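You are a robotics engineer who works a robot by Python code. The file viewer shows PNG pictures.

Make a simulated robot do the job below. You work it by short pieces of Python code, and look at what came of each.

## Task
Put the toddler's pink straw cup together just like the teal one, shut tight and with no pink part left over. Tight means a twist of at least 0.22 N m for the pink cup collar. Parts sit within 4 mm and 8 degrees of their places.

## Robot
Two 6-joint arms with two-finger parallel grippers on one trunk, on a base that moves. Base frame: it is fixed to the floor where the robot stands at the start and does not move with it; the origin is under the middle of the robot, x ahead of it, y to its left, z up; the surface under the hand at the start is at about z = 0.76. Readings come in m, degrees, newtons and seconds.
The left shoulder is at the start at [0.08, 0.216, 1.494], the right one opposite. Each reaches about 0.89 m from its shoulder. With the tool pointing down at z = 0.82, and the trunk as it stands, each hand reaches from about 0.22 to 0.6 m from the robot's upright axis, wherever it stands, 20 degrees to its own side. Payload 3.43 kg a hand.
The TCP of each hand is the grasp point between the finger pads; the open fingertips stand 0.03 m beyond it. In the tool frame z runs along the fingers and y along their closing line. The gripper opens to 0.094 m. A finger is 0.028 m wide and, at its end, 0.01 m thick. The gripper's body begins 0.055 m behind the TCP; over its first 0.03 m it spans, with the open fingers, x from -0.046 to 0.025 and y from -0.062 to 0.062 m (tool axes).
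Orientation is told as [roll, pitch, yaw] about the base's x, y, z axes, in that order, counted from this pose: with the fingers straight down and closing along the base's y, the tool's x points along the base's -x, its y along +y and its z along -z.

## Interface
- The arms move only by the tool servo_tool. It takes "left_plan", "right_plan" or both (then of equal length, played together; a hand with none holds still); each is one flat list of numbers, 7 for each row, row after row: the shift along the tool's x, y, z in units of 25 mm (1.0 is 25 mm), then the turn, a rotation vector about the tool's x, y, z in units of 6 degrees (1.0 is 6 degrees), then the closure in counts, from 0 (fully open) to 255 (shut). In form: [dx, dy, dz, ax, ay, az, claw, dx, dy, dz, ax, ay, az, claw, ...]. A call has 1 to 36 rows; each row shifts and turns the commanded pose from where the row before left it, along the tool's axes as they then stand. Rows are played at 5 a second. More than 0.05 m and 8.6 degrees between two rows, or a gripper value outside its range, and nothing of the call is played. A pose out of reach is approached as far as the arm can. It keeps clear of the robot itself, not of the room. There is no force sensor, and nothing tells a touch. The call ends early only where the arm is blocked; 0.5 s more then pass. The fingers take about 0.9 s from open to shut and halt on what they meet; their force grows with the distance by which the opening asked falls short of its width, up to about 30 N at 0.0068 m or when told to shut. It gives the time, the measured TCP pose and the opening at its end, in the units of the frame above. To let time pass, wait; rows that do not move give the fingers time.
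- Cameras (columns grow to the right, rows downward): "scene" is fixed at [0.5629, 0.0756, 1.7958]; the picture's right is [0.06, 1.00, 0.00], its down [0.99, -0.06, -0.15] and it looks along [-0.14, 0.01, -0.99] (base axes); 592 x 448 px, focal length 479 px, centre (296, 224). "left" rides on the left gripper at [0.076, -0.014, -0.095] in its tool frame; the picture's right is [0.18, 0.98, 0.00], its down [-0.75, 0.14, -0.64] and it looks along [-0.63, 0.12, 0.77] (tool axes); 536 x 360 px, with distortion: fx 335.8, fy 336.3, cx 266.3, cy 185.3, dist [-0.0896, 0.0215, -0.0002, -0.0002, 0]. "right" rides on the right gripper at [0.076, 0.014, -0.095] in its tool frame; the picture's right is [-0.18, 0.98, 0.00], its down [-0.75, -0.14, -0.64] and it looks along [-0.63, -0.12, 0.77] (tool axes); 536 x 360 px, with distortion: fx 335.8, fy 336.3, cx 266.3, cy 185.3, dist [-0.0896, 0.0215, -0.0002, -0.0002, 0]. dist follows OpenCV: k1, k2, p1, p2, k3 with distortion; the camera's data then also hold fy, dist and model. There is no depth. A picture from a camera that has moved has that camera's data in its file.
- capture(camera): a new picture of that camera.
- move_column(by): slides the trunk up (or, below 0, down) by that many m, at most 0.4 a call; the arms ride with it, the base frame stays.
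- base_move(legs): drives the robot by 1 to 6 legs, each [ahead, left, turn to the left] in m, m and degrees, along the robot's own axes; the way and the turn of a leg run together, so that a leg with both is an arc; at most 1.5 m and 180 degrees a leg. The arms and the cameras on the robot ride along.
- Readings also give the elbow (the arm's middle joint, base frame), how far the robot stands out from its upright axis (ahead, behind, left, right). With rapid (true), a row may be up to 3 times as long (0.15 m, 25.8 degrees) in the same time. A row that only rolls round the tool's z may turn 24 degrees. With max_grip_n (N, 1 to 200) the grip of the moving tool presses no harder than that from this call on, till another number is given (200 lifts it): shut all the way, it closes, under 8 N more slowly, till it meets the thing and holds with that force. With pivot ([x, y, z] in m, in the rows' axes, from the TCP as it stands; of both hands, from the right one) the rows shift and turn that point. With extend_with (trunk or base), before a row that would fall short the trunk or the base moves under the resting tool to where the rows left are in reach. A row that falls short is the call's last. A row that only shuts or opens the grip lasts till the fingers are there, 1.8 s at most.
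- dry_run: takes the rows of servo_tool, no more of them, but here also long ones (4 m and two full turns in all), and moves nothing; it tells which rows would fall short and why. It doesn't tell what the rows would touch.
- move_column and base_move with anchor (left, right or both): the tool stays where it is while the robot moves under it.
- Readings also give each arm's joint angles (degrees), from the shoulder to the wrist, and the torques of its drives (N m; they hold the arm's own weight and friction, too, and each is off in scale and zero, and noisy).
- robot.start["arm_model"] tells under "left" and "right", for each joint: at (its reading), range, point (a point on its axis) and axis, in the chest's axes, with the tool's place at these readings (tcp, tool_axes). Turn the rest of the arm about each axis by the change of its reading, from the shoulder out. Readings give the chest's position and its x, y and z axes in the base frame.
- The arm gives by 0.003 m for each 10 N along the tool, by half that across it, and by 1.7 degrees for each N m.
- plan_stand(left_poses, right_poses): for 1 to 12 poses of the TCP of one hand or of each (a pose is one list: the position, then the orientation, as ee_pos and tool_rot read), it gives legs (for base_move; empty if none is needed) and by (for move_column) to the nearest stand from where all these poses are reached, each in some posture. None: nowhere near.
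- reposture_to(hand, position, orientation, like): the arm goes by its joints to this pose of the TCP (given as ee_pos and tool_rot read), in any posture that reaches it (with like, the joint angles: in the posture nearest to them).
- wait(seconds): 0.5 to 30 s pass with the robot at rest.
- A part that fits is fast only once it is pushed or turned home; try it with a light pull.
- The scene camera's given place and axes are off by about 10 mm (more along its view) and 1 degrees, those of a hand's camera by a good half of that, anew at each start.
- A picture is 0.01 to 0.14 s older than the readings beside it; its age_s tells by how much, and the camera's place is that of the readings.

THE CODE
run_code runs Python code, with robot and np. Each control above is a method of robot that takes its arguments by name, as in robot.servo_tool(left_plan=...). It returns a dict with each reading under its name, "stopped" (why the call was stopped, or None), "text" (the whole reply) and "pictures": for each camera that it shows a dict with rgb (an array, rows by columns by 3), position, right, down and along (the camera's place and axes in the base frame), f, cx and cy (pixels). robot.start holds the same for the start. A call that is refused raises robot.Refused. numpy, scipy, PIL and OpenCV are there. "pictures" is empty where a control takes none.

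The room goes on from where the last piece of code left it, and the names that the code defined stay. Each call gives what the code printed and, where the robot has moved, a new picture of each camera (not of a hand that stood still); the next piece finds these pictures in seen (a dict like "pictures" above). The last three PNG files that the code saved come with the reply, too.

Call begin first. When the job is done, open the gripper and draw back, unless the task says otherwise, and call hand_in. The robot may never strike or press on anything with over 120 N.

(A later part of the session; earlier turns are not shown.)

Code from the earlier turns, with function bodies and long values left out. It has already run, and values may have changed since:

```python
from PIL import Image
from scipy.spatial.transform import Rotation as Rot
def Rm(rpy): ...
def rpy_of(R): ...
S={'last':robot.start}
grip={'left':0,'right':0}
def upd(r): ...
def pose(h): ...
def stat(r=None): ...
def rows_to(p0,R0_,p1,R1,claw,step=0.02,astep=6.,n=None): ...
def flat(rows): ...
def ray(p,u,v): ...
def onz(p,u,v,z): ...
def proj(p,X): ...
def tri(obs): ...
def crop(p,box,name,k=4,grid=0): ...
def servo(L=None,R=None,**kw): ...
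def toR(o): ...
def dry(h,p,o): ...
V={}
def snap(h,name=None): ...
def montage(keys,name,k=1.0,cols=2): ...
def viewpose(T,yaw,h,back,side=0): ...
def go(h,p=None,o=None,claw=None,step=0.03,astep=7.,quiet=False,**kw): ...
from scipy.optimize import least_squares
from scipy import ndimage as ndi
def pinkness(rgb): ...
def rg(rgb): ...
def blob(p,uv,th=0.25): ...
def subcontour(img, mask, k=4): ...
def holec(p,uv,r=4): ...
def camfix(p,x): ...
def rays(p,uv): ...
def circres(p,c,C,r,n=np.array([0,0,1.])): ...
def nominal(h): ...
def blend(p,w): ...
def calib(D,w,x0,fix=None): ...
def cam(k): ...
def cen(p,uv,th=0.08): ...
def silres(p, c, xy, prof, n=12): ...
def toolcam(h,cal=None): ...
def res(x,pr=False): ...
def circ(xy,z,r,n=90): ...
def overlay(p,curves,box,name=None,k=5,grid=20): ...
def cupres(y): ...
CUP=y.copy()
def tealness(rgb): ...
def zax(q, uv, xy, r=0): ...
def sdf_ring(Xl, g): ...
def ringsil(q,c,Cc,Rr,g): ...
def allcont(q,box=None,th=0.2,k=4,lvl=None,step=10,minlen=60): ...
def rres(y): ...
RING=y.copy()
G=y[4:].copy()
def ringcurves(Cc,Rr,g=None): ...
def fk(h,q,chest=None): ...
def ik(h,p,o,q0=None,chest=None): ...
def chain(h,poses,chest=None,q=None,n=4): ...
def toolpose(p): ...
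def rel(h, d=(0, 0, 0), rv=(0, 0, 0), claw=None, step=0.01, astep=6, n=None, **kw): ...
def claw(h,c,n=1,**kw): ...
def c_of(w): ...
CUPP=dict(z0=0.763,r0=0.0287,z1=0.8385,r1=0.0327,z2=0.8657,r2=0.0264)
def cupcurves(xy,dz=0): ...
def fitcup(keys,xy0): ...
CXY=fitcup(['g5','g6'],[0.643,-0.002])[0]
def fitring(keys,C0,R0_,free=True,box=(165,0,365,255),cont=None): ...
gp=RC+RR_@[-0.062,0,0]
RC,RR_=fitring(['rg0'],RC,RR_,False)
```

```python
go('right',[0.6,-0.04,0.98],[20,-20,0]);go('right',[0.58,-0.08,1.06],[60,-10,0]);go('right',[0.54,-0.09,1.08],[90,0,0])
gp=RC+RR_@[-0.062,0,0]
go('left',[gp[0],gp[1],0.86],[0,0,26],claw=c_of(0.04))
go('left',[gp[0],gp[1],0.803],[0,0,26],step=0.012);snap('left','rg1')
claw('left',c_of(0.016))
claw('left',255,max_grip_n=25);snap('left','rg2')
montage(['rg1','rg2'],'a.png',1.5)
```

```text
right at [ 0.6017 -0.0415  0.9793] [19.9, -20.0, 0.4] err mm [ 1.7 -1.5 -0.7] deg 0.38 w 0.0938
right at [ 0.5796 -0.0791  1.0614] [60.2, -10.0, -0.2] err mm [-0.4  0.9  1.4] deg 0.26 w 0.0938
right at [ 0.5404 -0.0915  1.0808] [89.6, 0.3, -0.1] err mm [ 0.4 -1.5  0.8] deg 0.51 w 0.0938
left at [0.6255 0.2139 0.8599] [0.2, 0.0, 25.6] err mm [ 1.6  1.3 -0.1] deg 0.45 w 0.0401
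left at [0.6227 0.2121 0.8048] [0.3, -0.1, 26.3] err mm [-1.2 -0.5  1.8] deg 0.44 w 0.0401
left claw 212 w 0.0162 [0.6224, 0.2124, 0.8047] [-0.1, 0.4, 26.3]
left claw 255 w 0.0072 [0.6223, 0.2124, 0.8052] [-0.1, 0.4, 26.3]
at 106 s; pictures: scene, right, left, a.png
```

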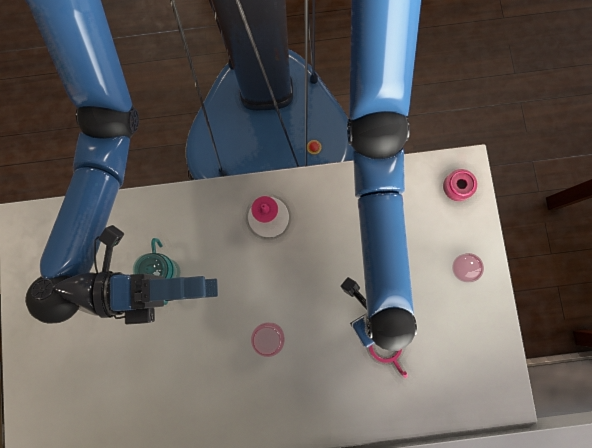

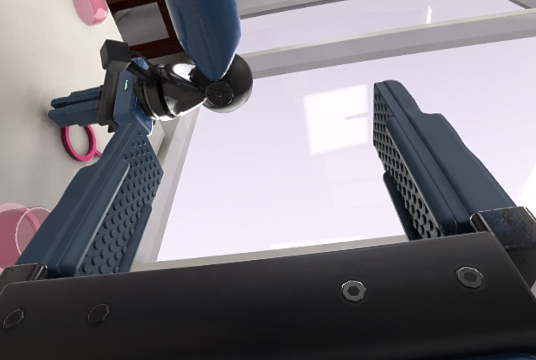

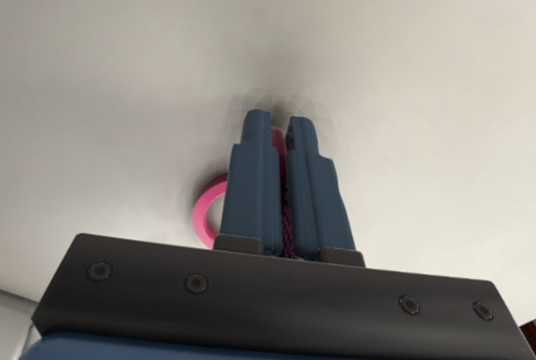

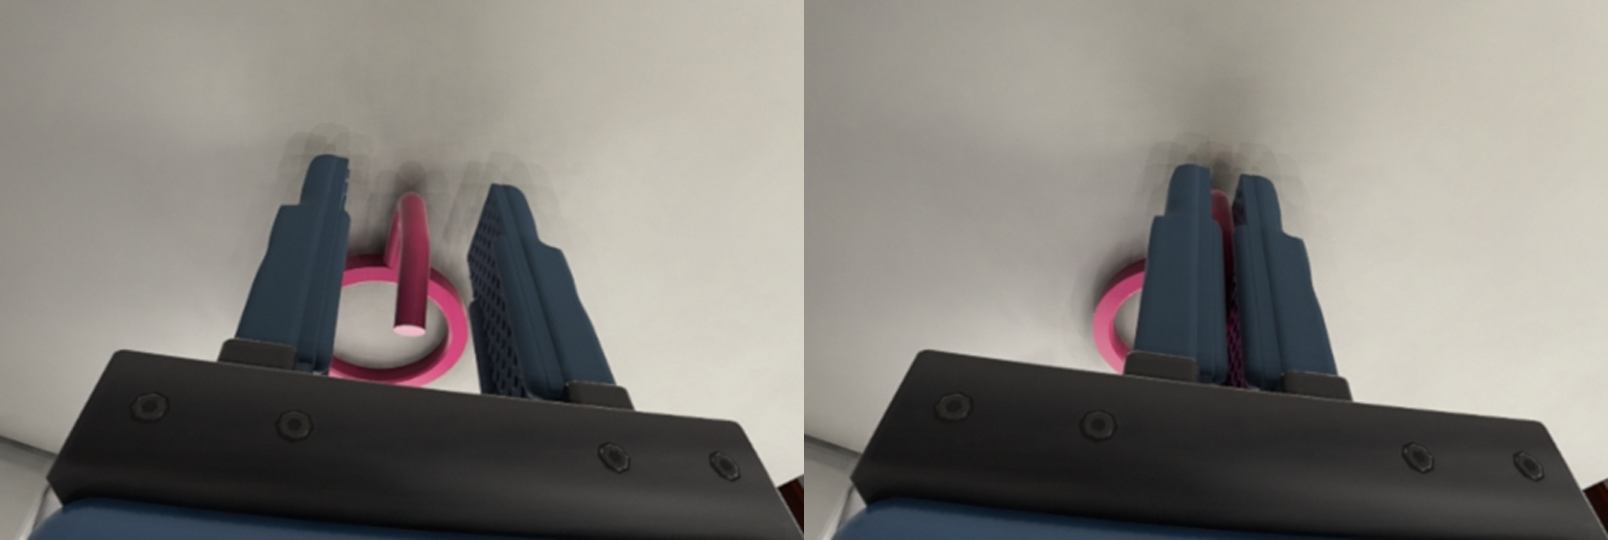

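```python
tp,tR=toolpose(V['rg2']);RinL=(tR.T@(RC-tp),tR.T@RR_);print(RinL[0])
go('left',[0.622,0.212,0.85],[0,0,26],step=0.012);snap('left','rg3')
go('left',[0.62,0.21,0.93],[0,0,26]);go('left',[0.58,0.2,0.99],[-30,-20,10]);go('left',[0.52,0.15,1.06],[-65,-10,0]);go('left',[0.478,0.07,1.08],[-90,0,0])
snap('left','rg4');snap('right','ho0')
tp,tR=toolpose(V['rg4']);HC,HR=tp+tR@RinL[0],tR@RinL[1]
print(HC,HR.round(2))
overlay(cam('ho0'),ringcurves(HC,HR),(150,0,400,260),'a.png',4)
```

```text
[-0.06421109 -0.00043304  0.04140928]
left at [0.6223 0.2122 0.8492] [0.0, -0.4, 25.7] err mm [ 0.3  0.2 -0.8] deg 0.5 w 0.0071
left at [0.619  0.21   0.9312] [0.2, -0.1, 26.1] err mm [-1.   0.   1.2] deg 0.25 w 0.0071
left at [0.581  0.1975 0.9894] [-30.3, -19.9, 10.0] err mm [ 1.  -2.5 -0.6] deg 0.32 w 0.0071
left at [0.5202 0.1519 1.0597] [-65.1, -10.2, -0.1] err mm [ 0.2  1.9 -0.3] deg 0.25 w 0.0071
left at [0.4763 0.0686 1.0788] [-89.9, 0.3, 0.1] err mm [-1.7 -1.4 -1.2] deg 0.33 w 0.0071
[0.54076159 0.02747271 1.07949052] [[ 1.   -0.   -0.01]
 [ 0.01  0.    1.  ]
 [-0.   -1.    0.  ]]
at 113 s; pictures: scene, left, a.png
```

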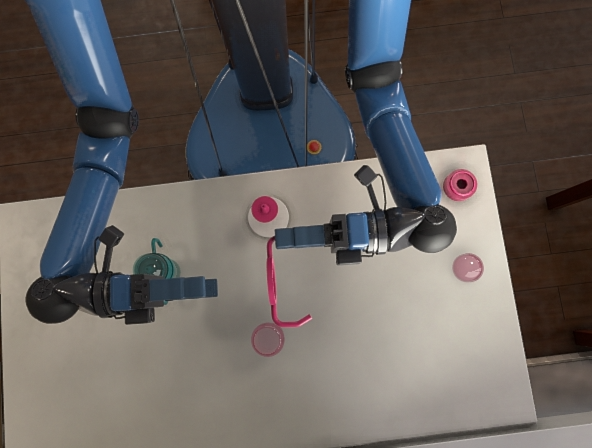

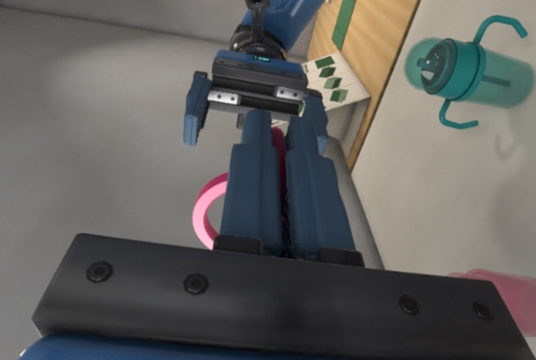

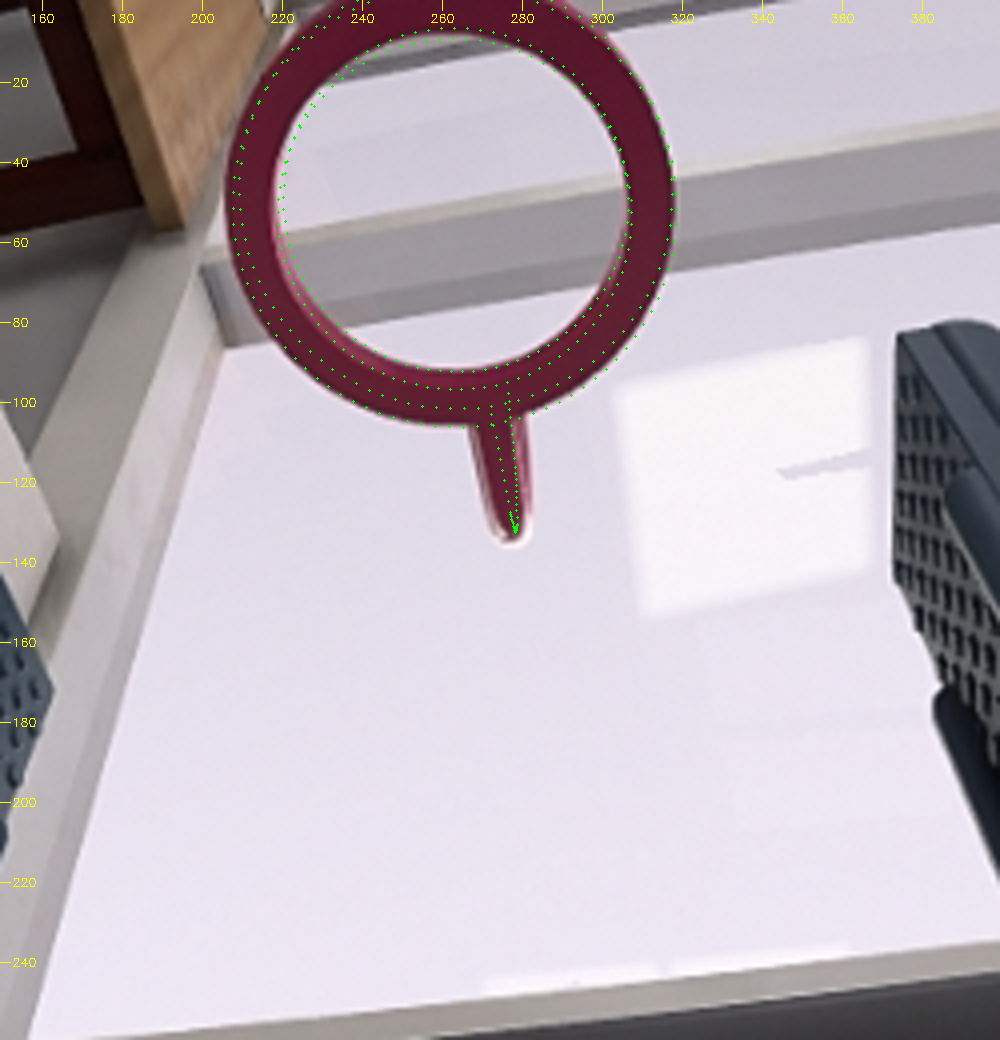

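```python
go('right',[HC[0],-0.025,HC[2]],[90,0,0],step=0.015);snap('right','ho1')
HC1,HR1=fitring(['ho1'],HC,HR)
tp,tR=toolpose(V['ho1']);print('ring in right tool',(tR.T@(HC1-tp)).round(4),(tR.T@HR1).round(3))
overlay(cam('ho1'),ringcurves(HC1,HR1),(150,0,400,260),'a.png',4)
```

```text
right at [ 0.5389 -0.0222  1.0812] [89.8, -0.3, -0.1] err mm [-1.9  2.8  1.7] deg 0.37 w 0.0938
ringfit [-2.7 -1.  -0.1] [-0.1 -0.3  0.6] 0.29
ring in right tool [ 0.0015 -0.0011  0.0483] [[-1.     0.003  0.021]
 [-0.003 -1.     0.004]
 [ 0.021  0.004  1.   ]]
at 114 s; pictures: scene, right, a.png
```

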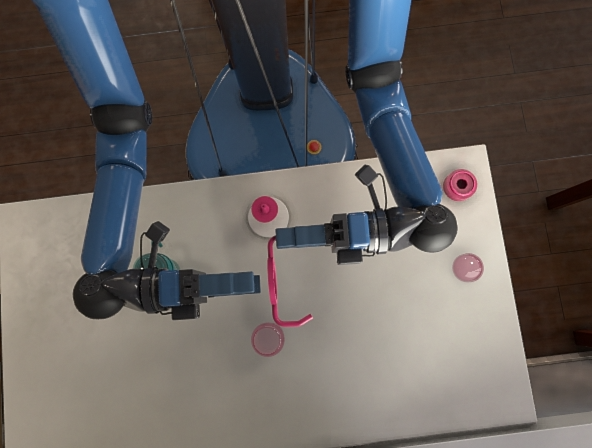

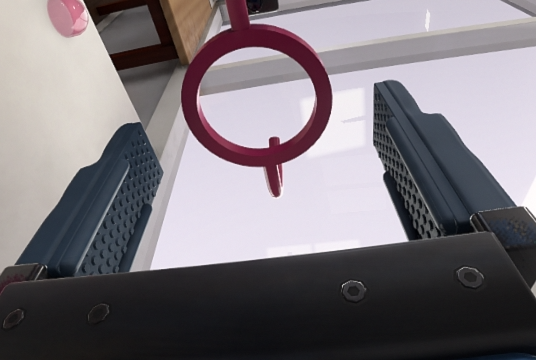

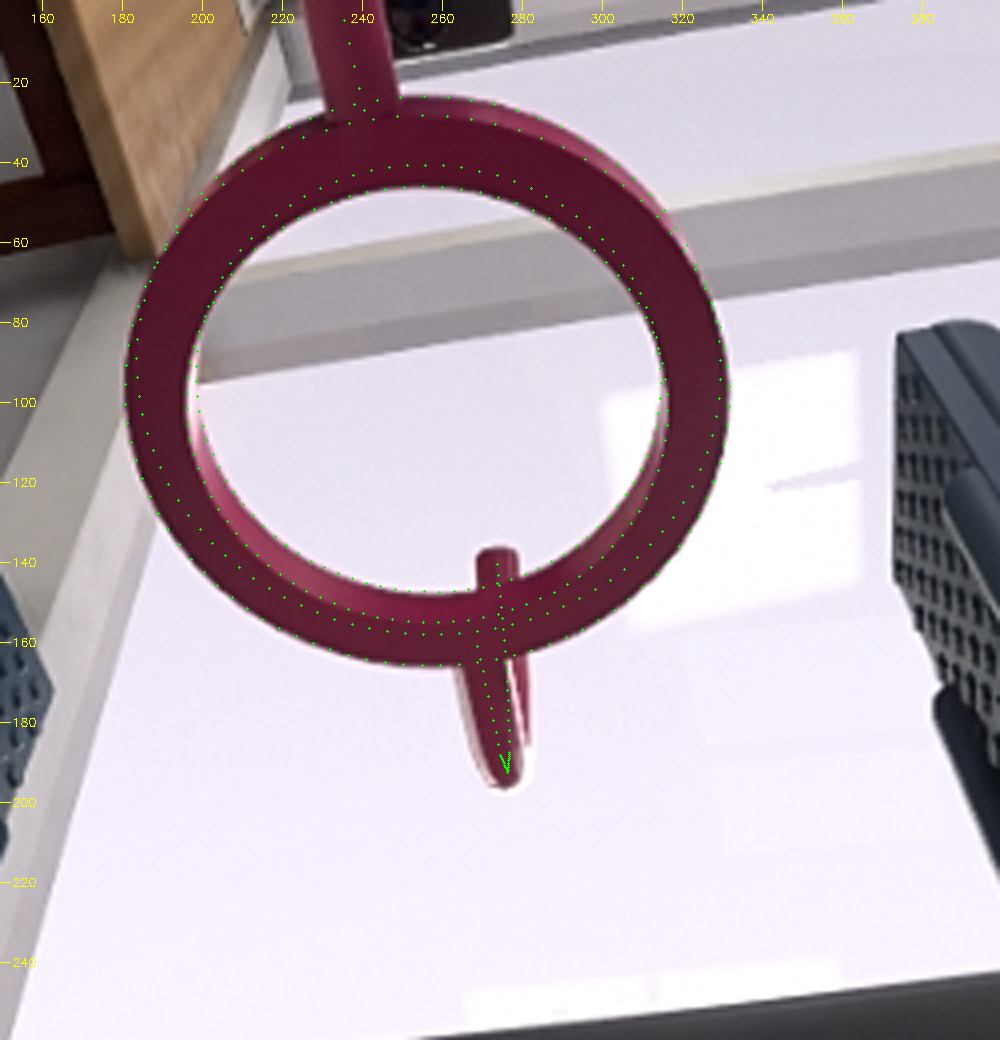

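```python
def trel(h,d=(0,0,0),rv=(0,0,0),claw=None,step=0.01,astep=6,n=None,quiet=False,**kw):
    # d, rv(deg) in tool axes
    if claw is not None: grip[h]=claw
    rows=rows_to(np.zeros(3),np.eye(3),np.array(d,float),Rot.from_rotvec(np.radians(rv)).as_matrix(),grip[h],step,astep,n)
    r=servo(**{('L' if h=='left' else 'R'):rows},**kw)
    if not quiet: print(h,r[h+'_ee_pos'],r[h+'_tool_rot'],'w',r[h+'_width'],'tq',r[h+'_joint torques'])
    return r
def tcamof(k):
    p=V[k];q=toolcam(p['hand']);q['rgb']=p['rgb'];return q
def fitring_tool(k,C0,R0_,c=None):
    q=tcamof(k);c=allcont(q,(150,0,375,255)) if c is None else c
    c=c[np.abs(ringsil(q,c,C0,R0_,G))<6]
    def un(y): return C0+y[:3],Rot.from_rotvec(y[3:6]).as_matrix()@R0_
    f=least_squares(lambda y:ringsil(q,c,*un(y),G),np.zeros(6),loss='cauchy',f_scale=0.6,x_scale=0.01)
    C,R=un(f.x);print('ring in tool',C.round(4),'axis',R[:,2].round(4),'handle',R[:,0].round(3),np.median(np.abs(f.fun)).round(2));return C,R
Ct,Rt=tR.T@(HC1-tp),tR.T@HR1
trel('right',(0.0015,-0.0011,0.033),(0,0.6,0));snap('right','ho2')
Ct,Rt=fitring_tool('ho2',np.array([0,0,0.0153]),Rt)
overlay(tcamof('ho2'),ringcurves(Ct,Rt),(120,0,420,260),'a.png',3)
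```

```text
right [0.538, 0.0099, 1.0787] [90.4, -0.3, 0.5] w 0.0938 tq [-0.26, 13.79, -0.28, 5.86, 1.2, 0.62, -0.02]
ring in tool [-0.001  -0.0005  0.016 ] axis [ 0.0192 -0.0034  0.9998] handle [-1.    -0.006  0.019] 0.42
at 115 s; pictures: scene, right, a.png
```

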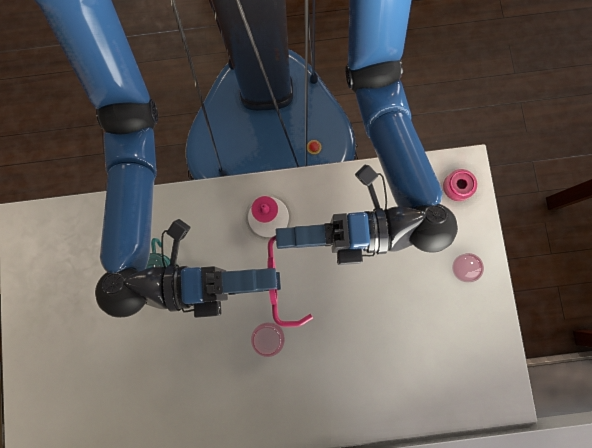

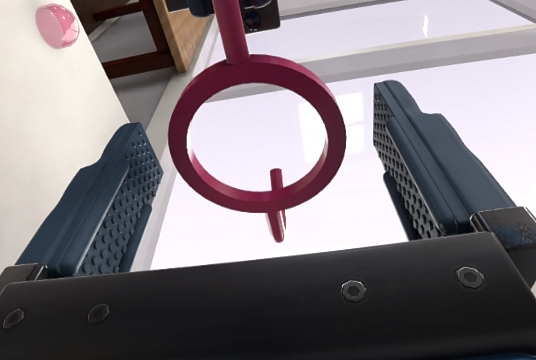

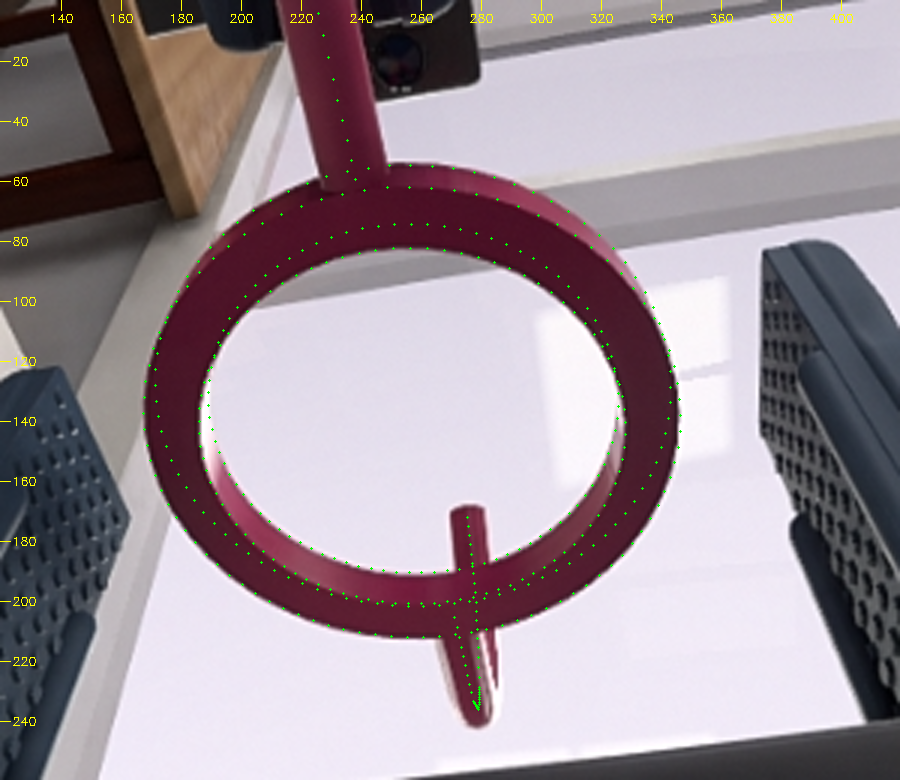

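```python
claw('right',c_of(0.078))
r=claw('right',255,max_grip_n=22)
assert 0.065<r['right_width']<0.072
claw('left',c_of(0.04))
trel('left',(0,0,-0.075),step=0.02)
snap('right','ho3')
Ct,Rt=fitring_tool('ho3',Ct,Rt)
overlay(tcamof('ho3'),ringcurves(Ct,Rt),(120,0,420,260),'a.png',3)
```

```text
right claw 43 w 0.0778 [0.5382, 0.0101, 1.0786] [90.4, -0.3, 0.4]
right claw 255 w 0.0691 [0.5381, 0.0092, 1.0796] [90.3, -0.2, 0.6]
left claw 146 w 0.0404 [0.4773, 0.0704, 1.079] [-89.9, 0.3, 0.1]
left [0.4761, 0.1429, 1.0792] [-89.9, 0.3, 0.2] w 0.0404 tq [-1.0, 9.48, 0.37, 8.67, 1.26, 0.47, 0.13]
ring in tool [-0.0007  0.0002  0.0154] axis [ 0.026  -0.0077  0.9996] handle [-1.     0.002  0.026] 0.57
at 120 s; pictures: scene, right, left, a.png
```

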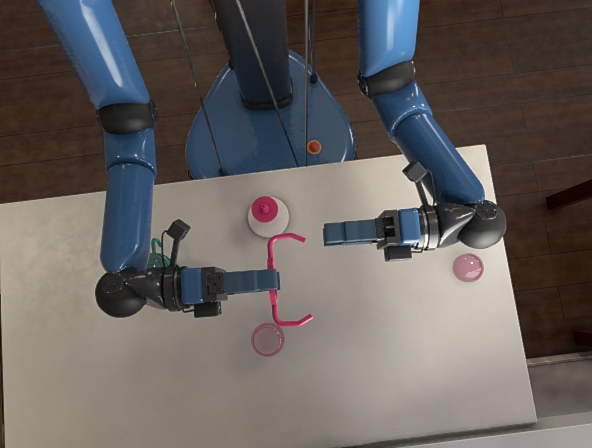

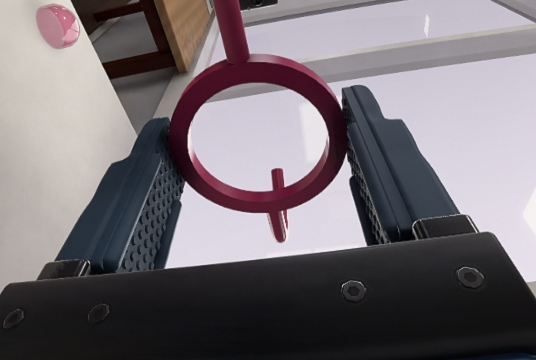

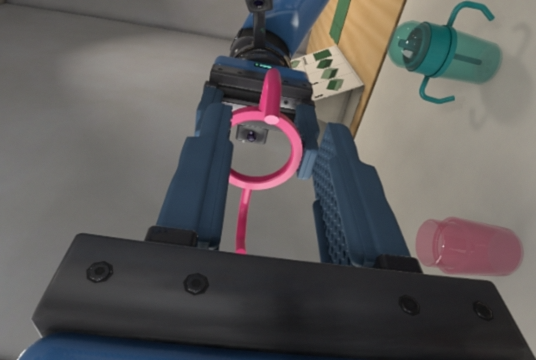

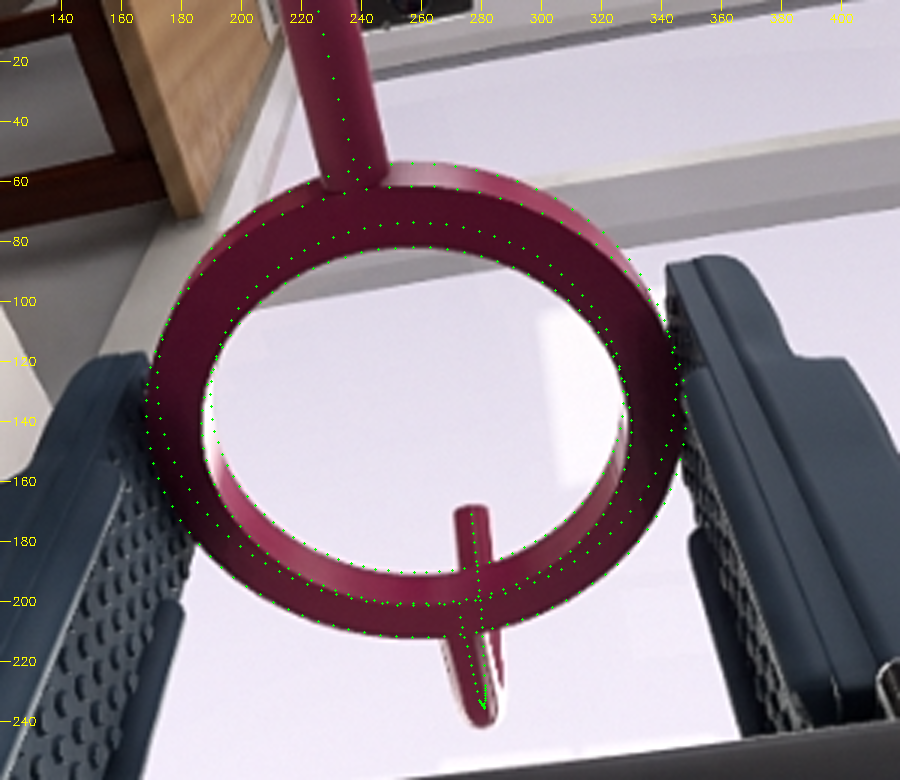

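```python
def sideR(phi,t):
    phi,t=np.radians([phi,t]);z=np.array([np.cos(phi)*np.cos(t),np.sin(phi)*np.cos(t),-np.sin(t)]);x=np.array([np.cos(phi)*np.sin(t),np.sin(phi)*np.sin(t),np.cos(t)])
    return np.stack([x,np.cross(z,x),z],1)
stat()
for phi in(-40,-55,-70,-85):
    R=sideR(phi,10);c=np.array([*CXY,0.81])
    q=chain('left',[([0.5,0.2,1.0],sideR(-80,15)),(c-0.12*R[:,2],R),(c-0.017*R[:,2],R)])
    print(fk('left',q)[2][5])
chain('right',[([0.58,-0.03,1.05],[60,-10,0]),([0.62,-0.02,1.02],[20,-10,-30]),([*CXY,0.98],[0,0,-60]),([*CXY,0.86],[0,0,-60])])
```

```text
t 120.4 stopped None
left [0.4761, 0.1429, 1.0792] [-89.9, 0.3, 0.2] w 0.0404 q [18.4, 11.8, 0.0, 101.7, 97.4, -106.8, 24.8]
right [0.5378, 0.0089, 1.0798] [90.3, -0.2, 0.6] w 0.0691 q [-2.5, 18.4, 0.0, 92.1, 89.5, -88.0, 20.2]
base [0.0008, 0.0012, -0.0] chest [0.0017, -0.0001, 1.3345]
left [0.5 0.2 1. ] q [  25.   12.    0.   96.   80. -109.  105.] err 0.0 0.0 elbow [0.18 0.26 0.99]
left [0.554 0.075 0.831] q [ -2.  -3.   0.  81.  90. -37.  83.] err 0.0 0.0 elbow [0.1  0.21 0.97]
left [0.631 0.01  0.813] q [-11.  13.   0.  58. 104. -30.  68.] err 0.0 0.0 elbow [0.19 0.19 0.99]
[0.47665394 0.13946369 0.84851918]
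left [0.5 0.2 1. ] q [  25.   12.    0.   96.   80. -109.  105.] err 0.0 0.0 elbow [0.18 0.26 0.99]
left [0.576 0.096 0.831] q [  7.   7.   0.  68.  86. -60.  79.] err 0.0 0.0 elbow [0.16 0.23 0.98]
left [0.635 0.013 0.813] q [ -5.  21.   0.  46.  97. -50.  68.] err 0.0 0.0 elbow [0.24 0.2  1.01]
[0.518734   0.17802242 0.8485191 ]
left [0.5 0.2 1. ] q [  25.   12.    0.   96.   80. -109.  105.] err 0.0 0.0 elbow [0.18 0.26 0.99]
left [0.604 0.11  0.831] q [ 11.  24.   0.  45.  84. -78.  70.] err 0.0 0.0 elbow [0.26 0.25 1.02]
left [0.638 0.015 0.813] q [ -1.  39.   0.  12.  95. -66.  53.] err 0.0036 0.0036 elbow [0.34 0.21 1.08]
[0.56596001 0.20351073 0.85206778]
left [0.5 0.2 1. ] q [  25.   12.    0.   96.   80. -109.  105.] err 0.0 0.0 elbow [0.18 0.26 0.99]
left [0.634 0.117 0.831] q [ 11.  43.   0.  12.  78. -84.  56.] err 0.0239 0.0239 elbow [0.35 0.27 1.1 ]
left [0.643 0.016 0.813] q [ -0.  42.   0.  12.  84. -73.  56.] err 0.0321 0.0321 elbow [0.35 0.21 1.09]
[0.59101748 0.21147015 0.87846704]
right [ 0.58 -0.03  1.05] q [ -1.  25.   0.  95.  61. -99.  18.] err 0.0 0.0 elbow [ 0.27 -0.21  1.02]
right [ 0.62 -0.02  1.02] q [ -18.   32.    0.   95.    7. -106.   49.] err 0.0 0.0 elbow [ 0.29 -0.15  1.05]
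right [ 0.644 -0.001  0.98 ] q [ -21.   47.    0.   62.    0. -109.   81.] err 0.0 0.0 elbow [ 0.35 -0.11  1.11]
right [ 0.644 -0.001  0.86 ] q [-21.  46.   0.  43.   0. -89.  81.] err 0.0 0.0 elbow [ 0.35 -0.11  1.11]
at 120 s; pictures: none, as the robot has not moved
```

```python
chain('left',[([0.54,0.19,1.04],[-60,-15,-20]),([0.62,0.18,0.97],[-15,-30,-70]),([0.65,0.14,0.91],[0,-35,-95])])
go('left',[0.54,0.19,1.04],[-60,-15,-20],claw=0);go('left',[0.62,0.18,0.97],[-15,-30,-70]);go('left',[0.65,0.14,0.91],[0,-35,-95])
go('right',[0.58,-0.03,1.05],[60,-10,0]);go('right',[0.62,-0.02,1.02],[20,-10,-30]);go('right',[*CXY,0.97],[0,0,-50])
snap('right','rp0');snap('left','lp0')
Ct,Rt=fitring_tool('rp0',Ct,Rt)
tp,tR=toolpose(V['rp0'])
cv=ringcurves(tp+tR@Ct,tR@Rt)+cupcurves(CXY)
Image.fromarray(np.hstack([overlay(cam(k),cv,(140,0,400,260),None,3) for k in('rp0','lp0')])).save('a.png')
```

```text
left [0.54 0.19 1.04] q [  17.   25.    0.   90.   72. -115.   -6.] err 0.0421 0.0421 elbow [0.26 0.27 1.02]
left [0.62 0.18 0.97] q [   8.   37.    0.   73.   36. -115.  -68.] err 0.0009 0.0432 elbow [0.33 0.25 1.07]
left [0.65 0.14 0.91] q [   4.   40.    0.   56.   35. -100.  -94.] err 0.0 0.0 elbow [0.34 0.23 1.08]
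left at [0.5016 0.1602 1.0627] [-79.4, -6.9, -5.9] err mm [-38.4 -29.8  22.7] deg 23.11 w 0.0936
TEXT: ['left hand out of reach, approached as far as the arm can: row 3 (row 3: joint 5 at its end (1 is at the shoulder); short by 0.012 m and 5.0 degrees)', "left joints allow a turn about the tool's z of: [180.0, -150.0]"]
Traceback (most recent call last):
  File "code35", line 3, in <module>
    go('left',[0.54,0.19,1.04],[-60,-15,-20],claw=0);go('left',[0.62,0.18,0.97],[-15,-30,-70]);go('left',[0.65,0.14,0.91],[0,-35,-95])
    ~~^^^^^^^^^^^^^^^^^^^^^^^^^^^^^^^^^^^^^^^^^^^^^^
  File "code9", line 16, in go
    raise RuntimeError('move fell short')
RuntimeError: move fell short
at 122 s; pictures: scene, left
```

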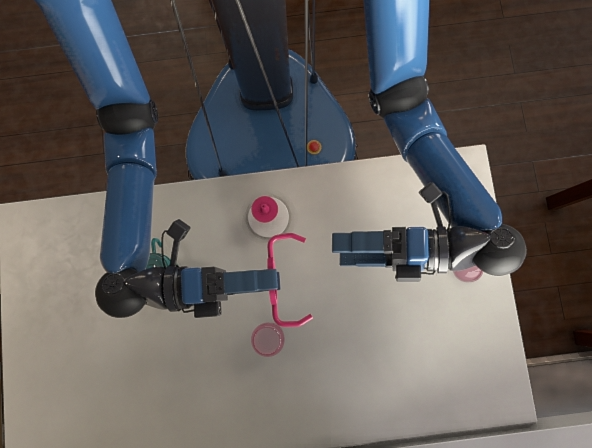

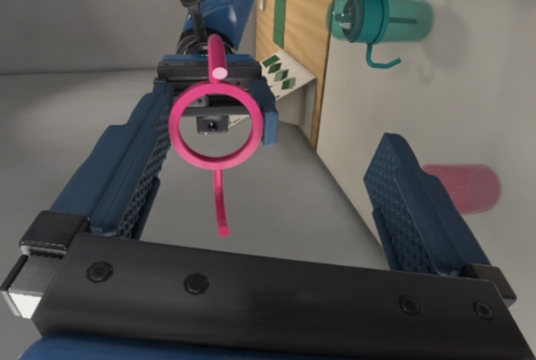

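```python
def jpath(h,p,o,q0=None,seed=None):
    q0=np.array(S['last'][h+'_joint angles'],float) if q0 is None else q0
    q1,e=ik(h,np.array(p,float),o,q0 if seed is None else seed)
    assert e<0.002,('ik',e,q1)
    for n in range(2,100):
        Ps=[fk(h,q0+(q1-q0)*s)[:2] for s in np.linspace(0,1,n+1)]
        if max(np.linalg.norm(a[0]-b[0]) for a,b in zip(Ps,Ps[1:]))<0.03 and max(Rot.from_matrix(a[1].T@b[1]).magnitude() for a,b in zip(Ps,Ps[1:]))<np.radians(7.5): break
    return q1,Ps
def jgo(h,p,o,claw=None,show=False,seed=None):
    q1,Ps=jpath(h,p,o,seed=seed)
    if show:
        print(h,q1.round(0),[tuple(float(v) for v in P[0].round(2)) for P in Ps[::2]]);return
    if claw is not None: grip[h]=claw
    p0,Rr=pose(h);off=p0-Ps[0][0];n=len(Ps)-1
    Ps=[(p0,Rr)]+[(P+off*(1-(i+1)/n),R) for i,(P,R) in enumerate(Ps[1:])]
    rows=[rows_to(a[0],a[1],b[0],b[1],grip[h],n=1)[0] for a,b in zip(Ps,Ps[1:])]
    for i in range(0,len(rows),36): r=servo(**{('L' if h=='left' else 'R'):rows[i:i+36]})
    pp,RR=pose(h);e=(pp-p)*1000;ea=np.degrees(Rot.from_matrix(RR.T@toR(o)).magnitude())
    print(h,'at',pp,r[h+'_tool_rot'],'err',e.round(1),round(ea,2),'w',r[h+'_width'],'q',r[h+'_joint angles'])
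    if r['stopped'] or np.linalg.norm(e)>6 or ea>2.5:
        print('TEXT:',[l for l in r['text'].split('\n') if not l.startswith(('left_','right_','chest','stands','trunk','robot x','t:'))]);raise RuntimeError('short')
jgo('left',[0.65,0.15,0.91],[0,-35,-95],show=True)
jgo('right',[*CXY,0.975],[0,0,-50],show=True)
```

```text
left [   5.   40.    0.   56.   35. -101.  -95.] [(0.5, 0.16, 1.06), (0.53, 0.16, 1.04), (0.56, 0.15, 1.02), (0.58, 0.15, 1.0), (0.6, 0.15, 0.98), (0.62, 0.15, 0.95), (0.63, 0.15, 0.94), (0.64, 0.15, 0.92)]
right [ -21.   47.    0.   62.    0. -109.   71.] [(0.54, 0.01, 1.08), (0.56, 0.03, 1.05), (0.57, 0.04, 1.02), (0.59, 0.04, 0.99), (0.6, 0.04, 0.97), (0.62, 0.03, 0.96), (0.63, 0.02, 0.96), (0.64, 0.01, 0.97)]
at 122 s; pictures: none, as the robot has not moved
```

```python
jgo('left',[0.65,0.17,0.91],[0,-35,-95])
go('right',[0.58,-0.03,1.05],[60,-10,0]);go('right',[0.62,-0.02,1.02],[20,-10,-30]);go('right',[*CXY,0.97],[0,0,-50])
snap('right','rp0');snap('left','lp0')
Ct,Rt=fitring_tool('rp0',Ct,Rt)
tp,tR=toolpose(V['rp0'])
cv=ringcurves(tp+tR@Ct,tR@Rt)+cupcurves(CXY)
Image.fromarray(np.hstack([overlay(cam(k),cv,(140,0,400,260),None,3) for k in('rp0','lp0')])).save('a.png')
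```

```text
left at [0.6497 0.1682 0.9114] [-0.2, -35.3, -94.8] err [-0.3 -1.8  1.4] 0.35 w 0.0936 q [7.0, 40.8, 0.0, 55.1, 35.2, -101.8, -96.3]
right at [ 0.5807 -0.03    1.0491] [59.9, -9.9, -0.2] err mm [ 0.7  0.  -0.9] deg 0.26 w 0.0691
right at [ 0.6208 -0.0178  1.0215] [20.0, -10.6, -30.0] err mm [0.8 2.2 1.5] deg 0.6 w 0.0691
right at [ 0.6418 -0.0017  0.9684] [-0.1, 0.7, -49.7] err mm [-2.3 -0.6 -1.6] deg 0.77 w 0.0691
ring in tool [-0.001  -0.0001  0.0157] axis [0.0231 0.0013 0.9997] handle [-1.     0.001  0.023] 0.42
at 130 s; pictures: scene, right, left, a.png
```

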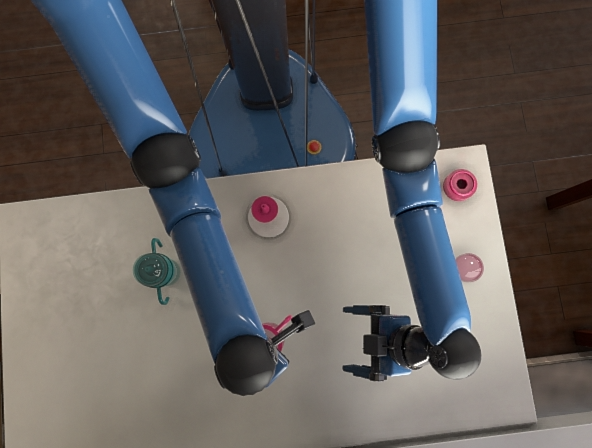

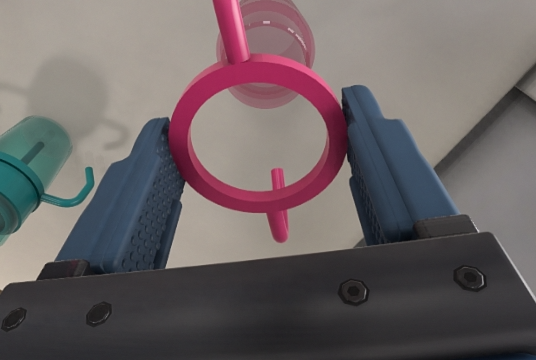

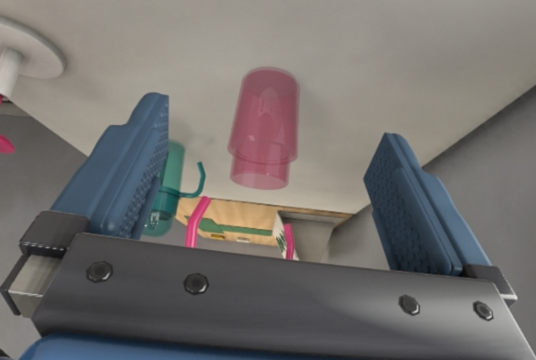

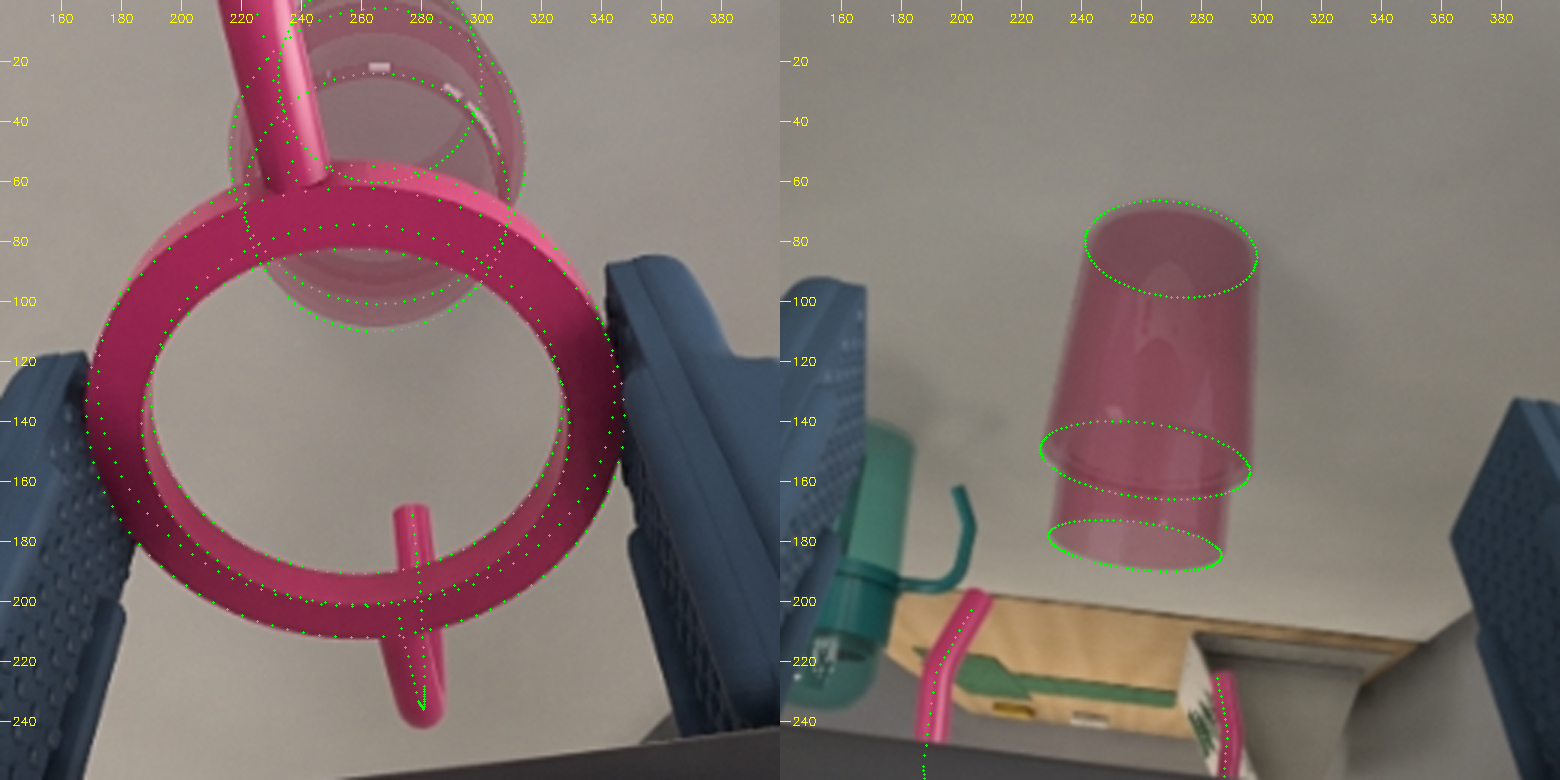

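```python
def alignR(axis,yaw):
    a=np.array(axis)/np.linalg.norm(axis);v=np.cross(a,[0,0,1.])
    return Rm([0,0,yaw])@Rot.from_rotvec(v/max(np.linalg.norm(v),1e-9)*np.arccos(a[2])).as_matrix()
Rr=alignR(Rt[:,2],-50);print(Rr@Rt[:,2])
go('right',np.array([*CXY,0.8657+0.007+0.005])-Rr@Ct,Rr,step=0.015)
snap('right','rp1');snap('left','lp1')
tp,tR=toolpose(V['rp1']);print(tp+tR@Ct,CXY)
cv=ringcurves(tp+tR@Ct,tR@Rt)+cupcurves(CXY)
Image.fromarray(np.hstack([overlay(cam('rp1'),cupcurves(CXY),(150,0,370,240),None,4),overlay(cam('lp1'),cv,(150,10,370,250),None,4)])).save('a.png')
```

```text
[-4.19501054e-15  5.58774756e-15 -1.00000000e+00]
right at [ 6.446e-01 -6.000e-04  8.933e-01] [-0.1, -1.8, -50.3] err mm [ 1.3 -0.6 -0.1] deg 0.56 w 0.0691
[ 0.64552448 -0.00199904  0.87817198] [ 0.64413531 -0.00107193]
at 132 s; pictures: scene, right, a.png
```

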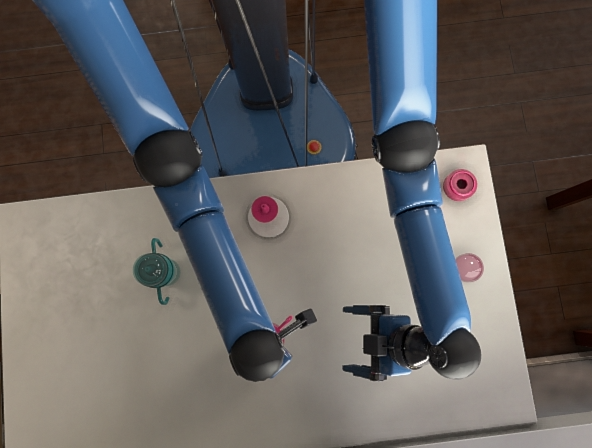

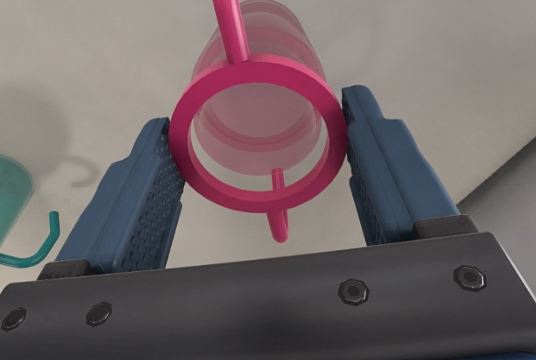

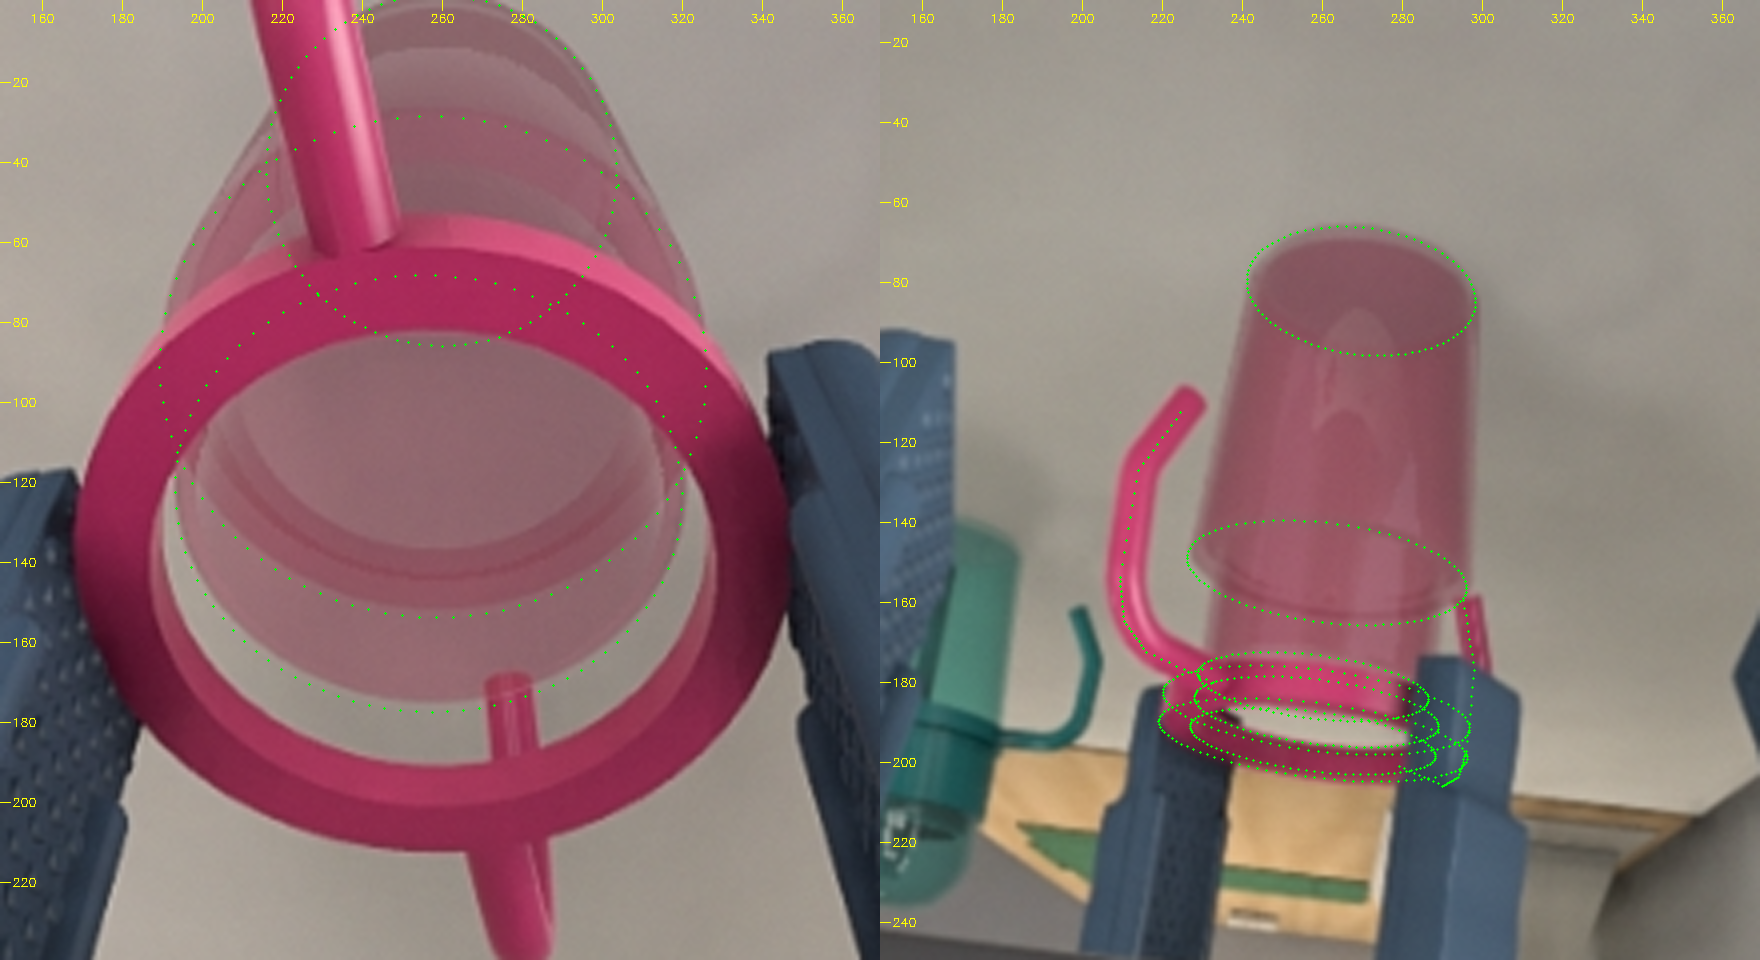

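```python
def edgefit(q,C,r,img=None,angs=None,sign=-1,w=5,pr=True):
    # fit horizontal circle (xy) to strongest outward edge near predicted circle
    img=pinkness(q['rgb']) if img is None else img
    C=np.array(C,float)
    for it in range(2):
        f_=C[:2]-q['position'][:2];a0=np.arctan2(f_[1],f_[0]);a=a0+np.radians(angs)
        u=np.stack([np.cos(a),np.sin(a),0*a],1);P=proj(q,C+r*u);N=proj(q,C+(r+0.001)*u)-P
        T_=proj(q,C+r*u+0.001*np.stack([-u[:,1],u[:,0],0*a],1))-P;T_/=np.linalg.norm(T_,axis=1,keepdims=True)
        N-=T_*(N*T_).sum(1,keepdims=True);N/=np.linalg.norm(N,axis=1,keepdims=True)
        s=np.arange(-w,w+.01,0.25);pts=[]
        for p_,n_,t_ in zip(P,N,T_):
            v=np.mean([ndi.map_coordinates(img,[p_[1]+s*n_[1]+j*t_[1],p_[0]+s*n_[0]+j*t_[0]],order=1) for j in(-1,0,1)],0)
            g=sign*ndi.gaussian_filter1d(v,3,order=1);pts.append(p_+s[g.argmax()]*n_)
        pts=np.array(pts)
        f=least_squares(lambda y:circres(q,pts,np.r_[y,C[2]],r),C[:2],loss='cauchy',f_scale=0.5,x_scale=0.01);C[:2]=f.x;w=3
    if pr: print('edgefit',C.round(4),'res',np.median(np.abs(f.fun)).round(2),np.mean(f.fun).round(2))
    return C,pts
def ringoff(k):
    tp,tR=toolpose(V[k]);C,pts=edgefit(cam(k),[*CXY,0.8657],0.0266,angs=np.r_[-80:-30:4,-10:10:4,35:80:4]);rc=tp+tR@(Ct+Rt[:,2]*0.007)
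    print('ring lower face',rc.round(4),'offset needed mm',((C-rc)*1000).round(1));return C-rc
d=ringoff('rp1')
rel('right',(d[0],d[1],-0.003));snap('right','rp2');d=ringoff('rp2')
crop(V['rp2'],(150,0,370,240),'a.png',4)
```

```text
edgefit [6.435e-01 6.000e-04 8.657e-01] res 0.04 -0.04
ring lower face [ 0.6456 -0.002   0.8712] offset needed mm [-2.1  2.6 -5.5]
right [0.6428, 0.0031, 0.8905] [-0.1, -1.8, -50.3] w 0.0691 tq [0.37, 19.97, -0.58, 6.68, 0.13, -0.05, -0.03]
edgefit [0.6437 0.0021 0.8657] res 0.32 -0.1
ring lower face [0.6444 0.0023 0.8673] offset needed mm [-0.6 -0.2 -1.6]
at 132 s; pictures: scene, right, a.png
```

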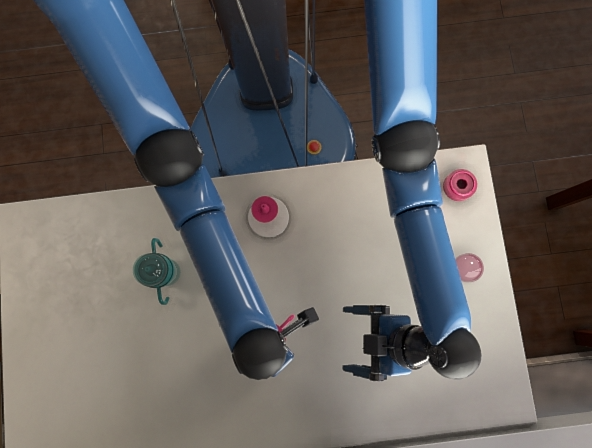

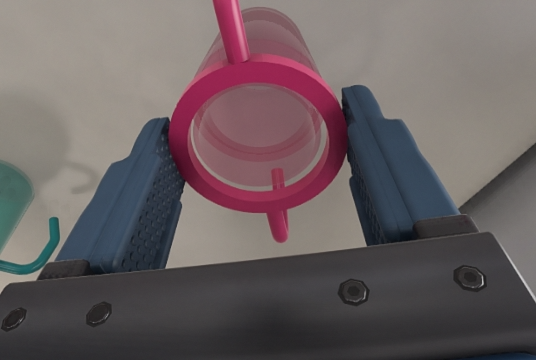

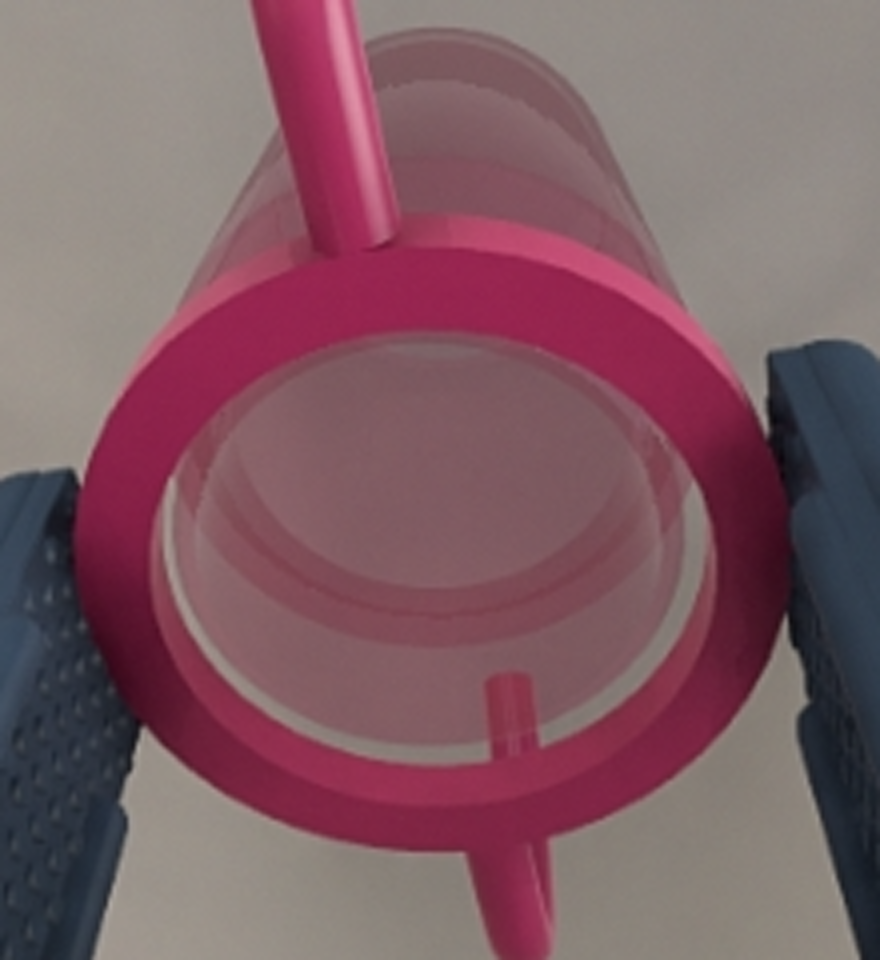

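```python
rel('right',(-0.0004,-0.0003,-0.010),step=0.003);snap('right','rp3');snap('left','lp3')
Ct2,Rt2=fitring_tool('rp3',Ct,Rt)
Image.fromarray(np.hstack([crop(V['rp3'],(150,0,370,240),None,4),overlay(cam('lp3'),cupcurves(CXY),(150,10,370,250),None,4)])).save('a.png')
```

```text
right [0.643, 0.0013, 0.8796] [-0.2, -1.8, -50.3] w 0.0691 tq [-0.04, 20.29, -0.34, 6.84, 0.18, 0.0, -0.09]
ring in tool [-0.0007 -0.0005  0.016 ] axis [0.0212 0.0471 0.9987] handle [-1.    -0.001  0.021] 0.97
at 134 s; pictures: scene, right, a.png
```

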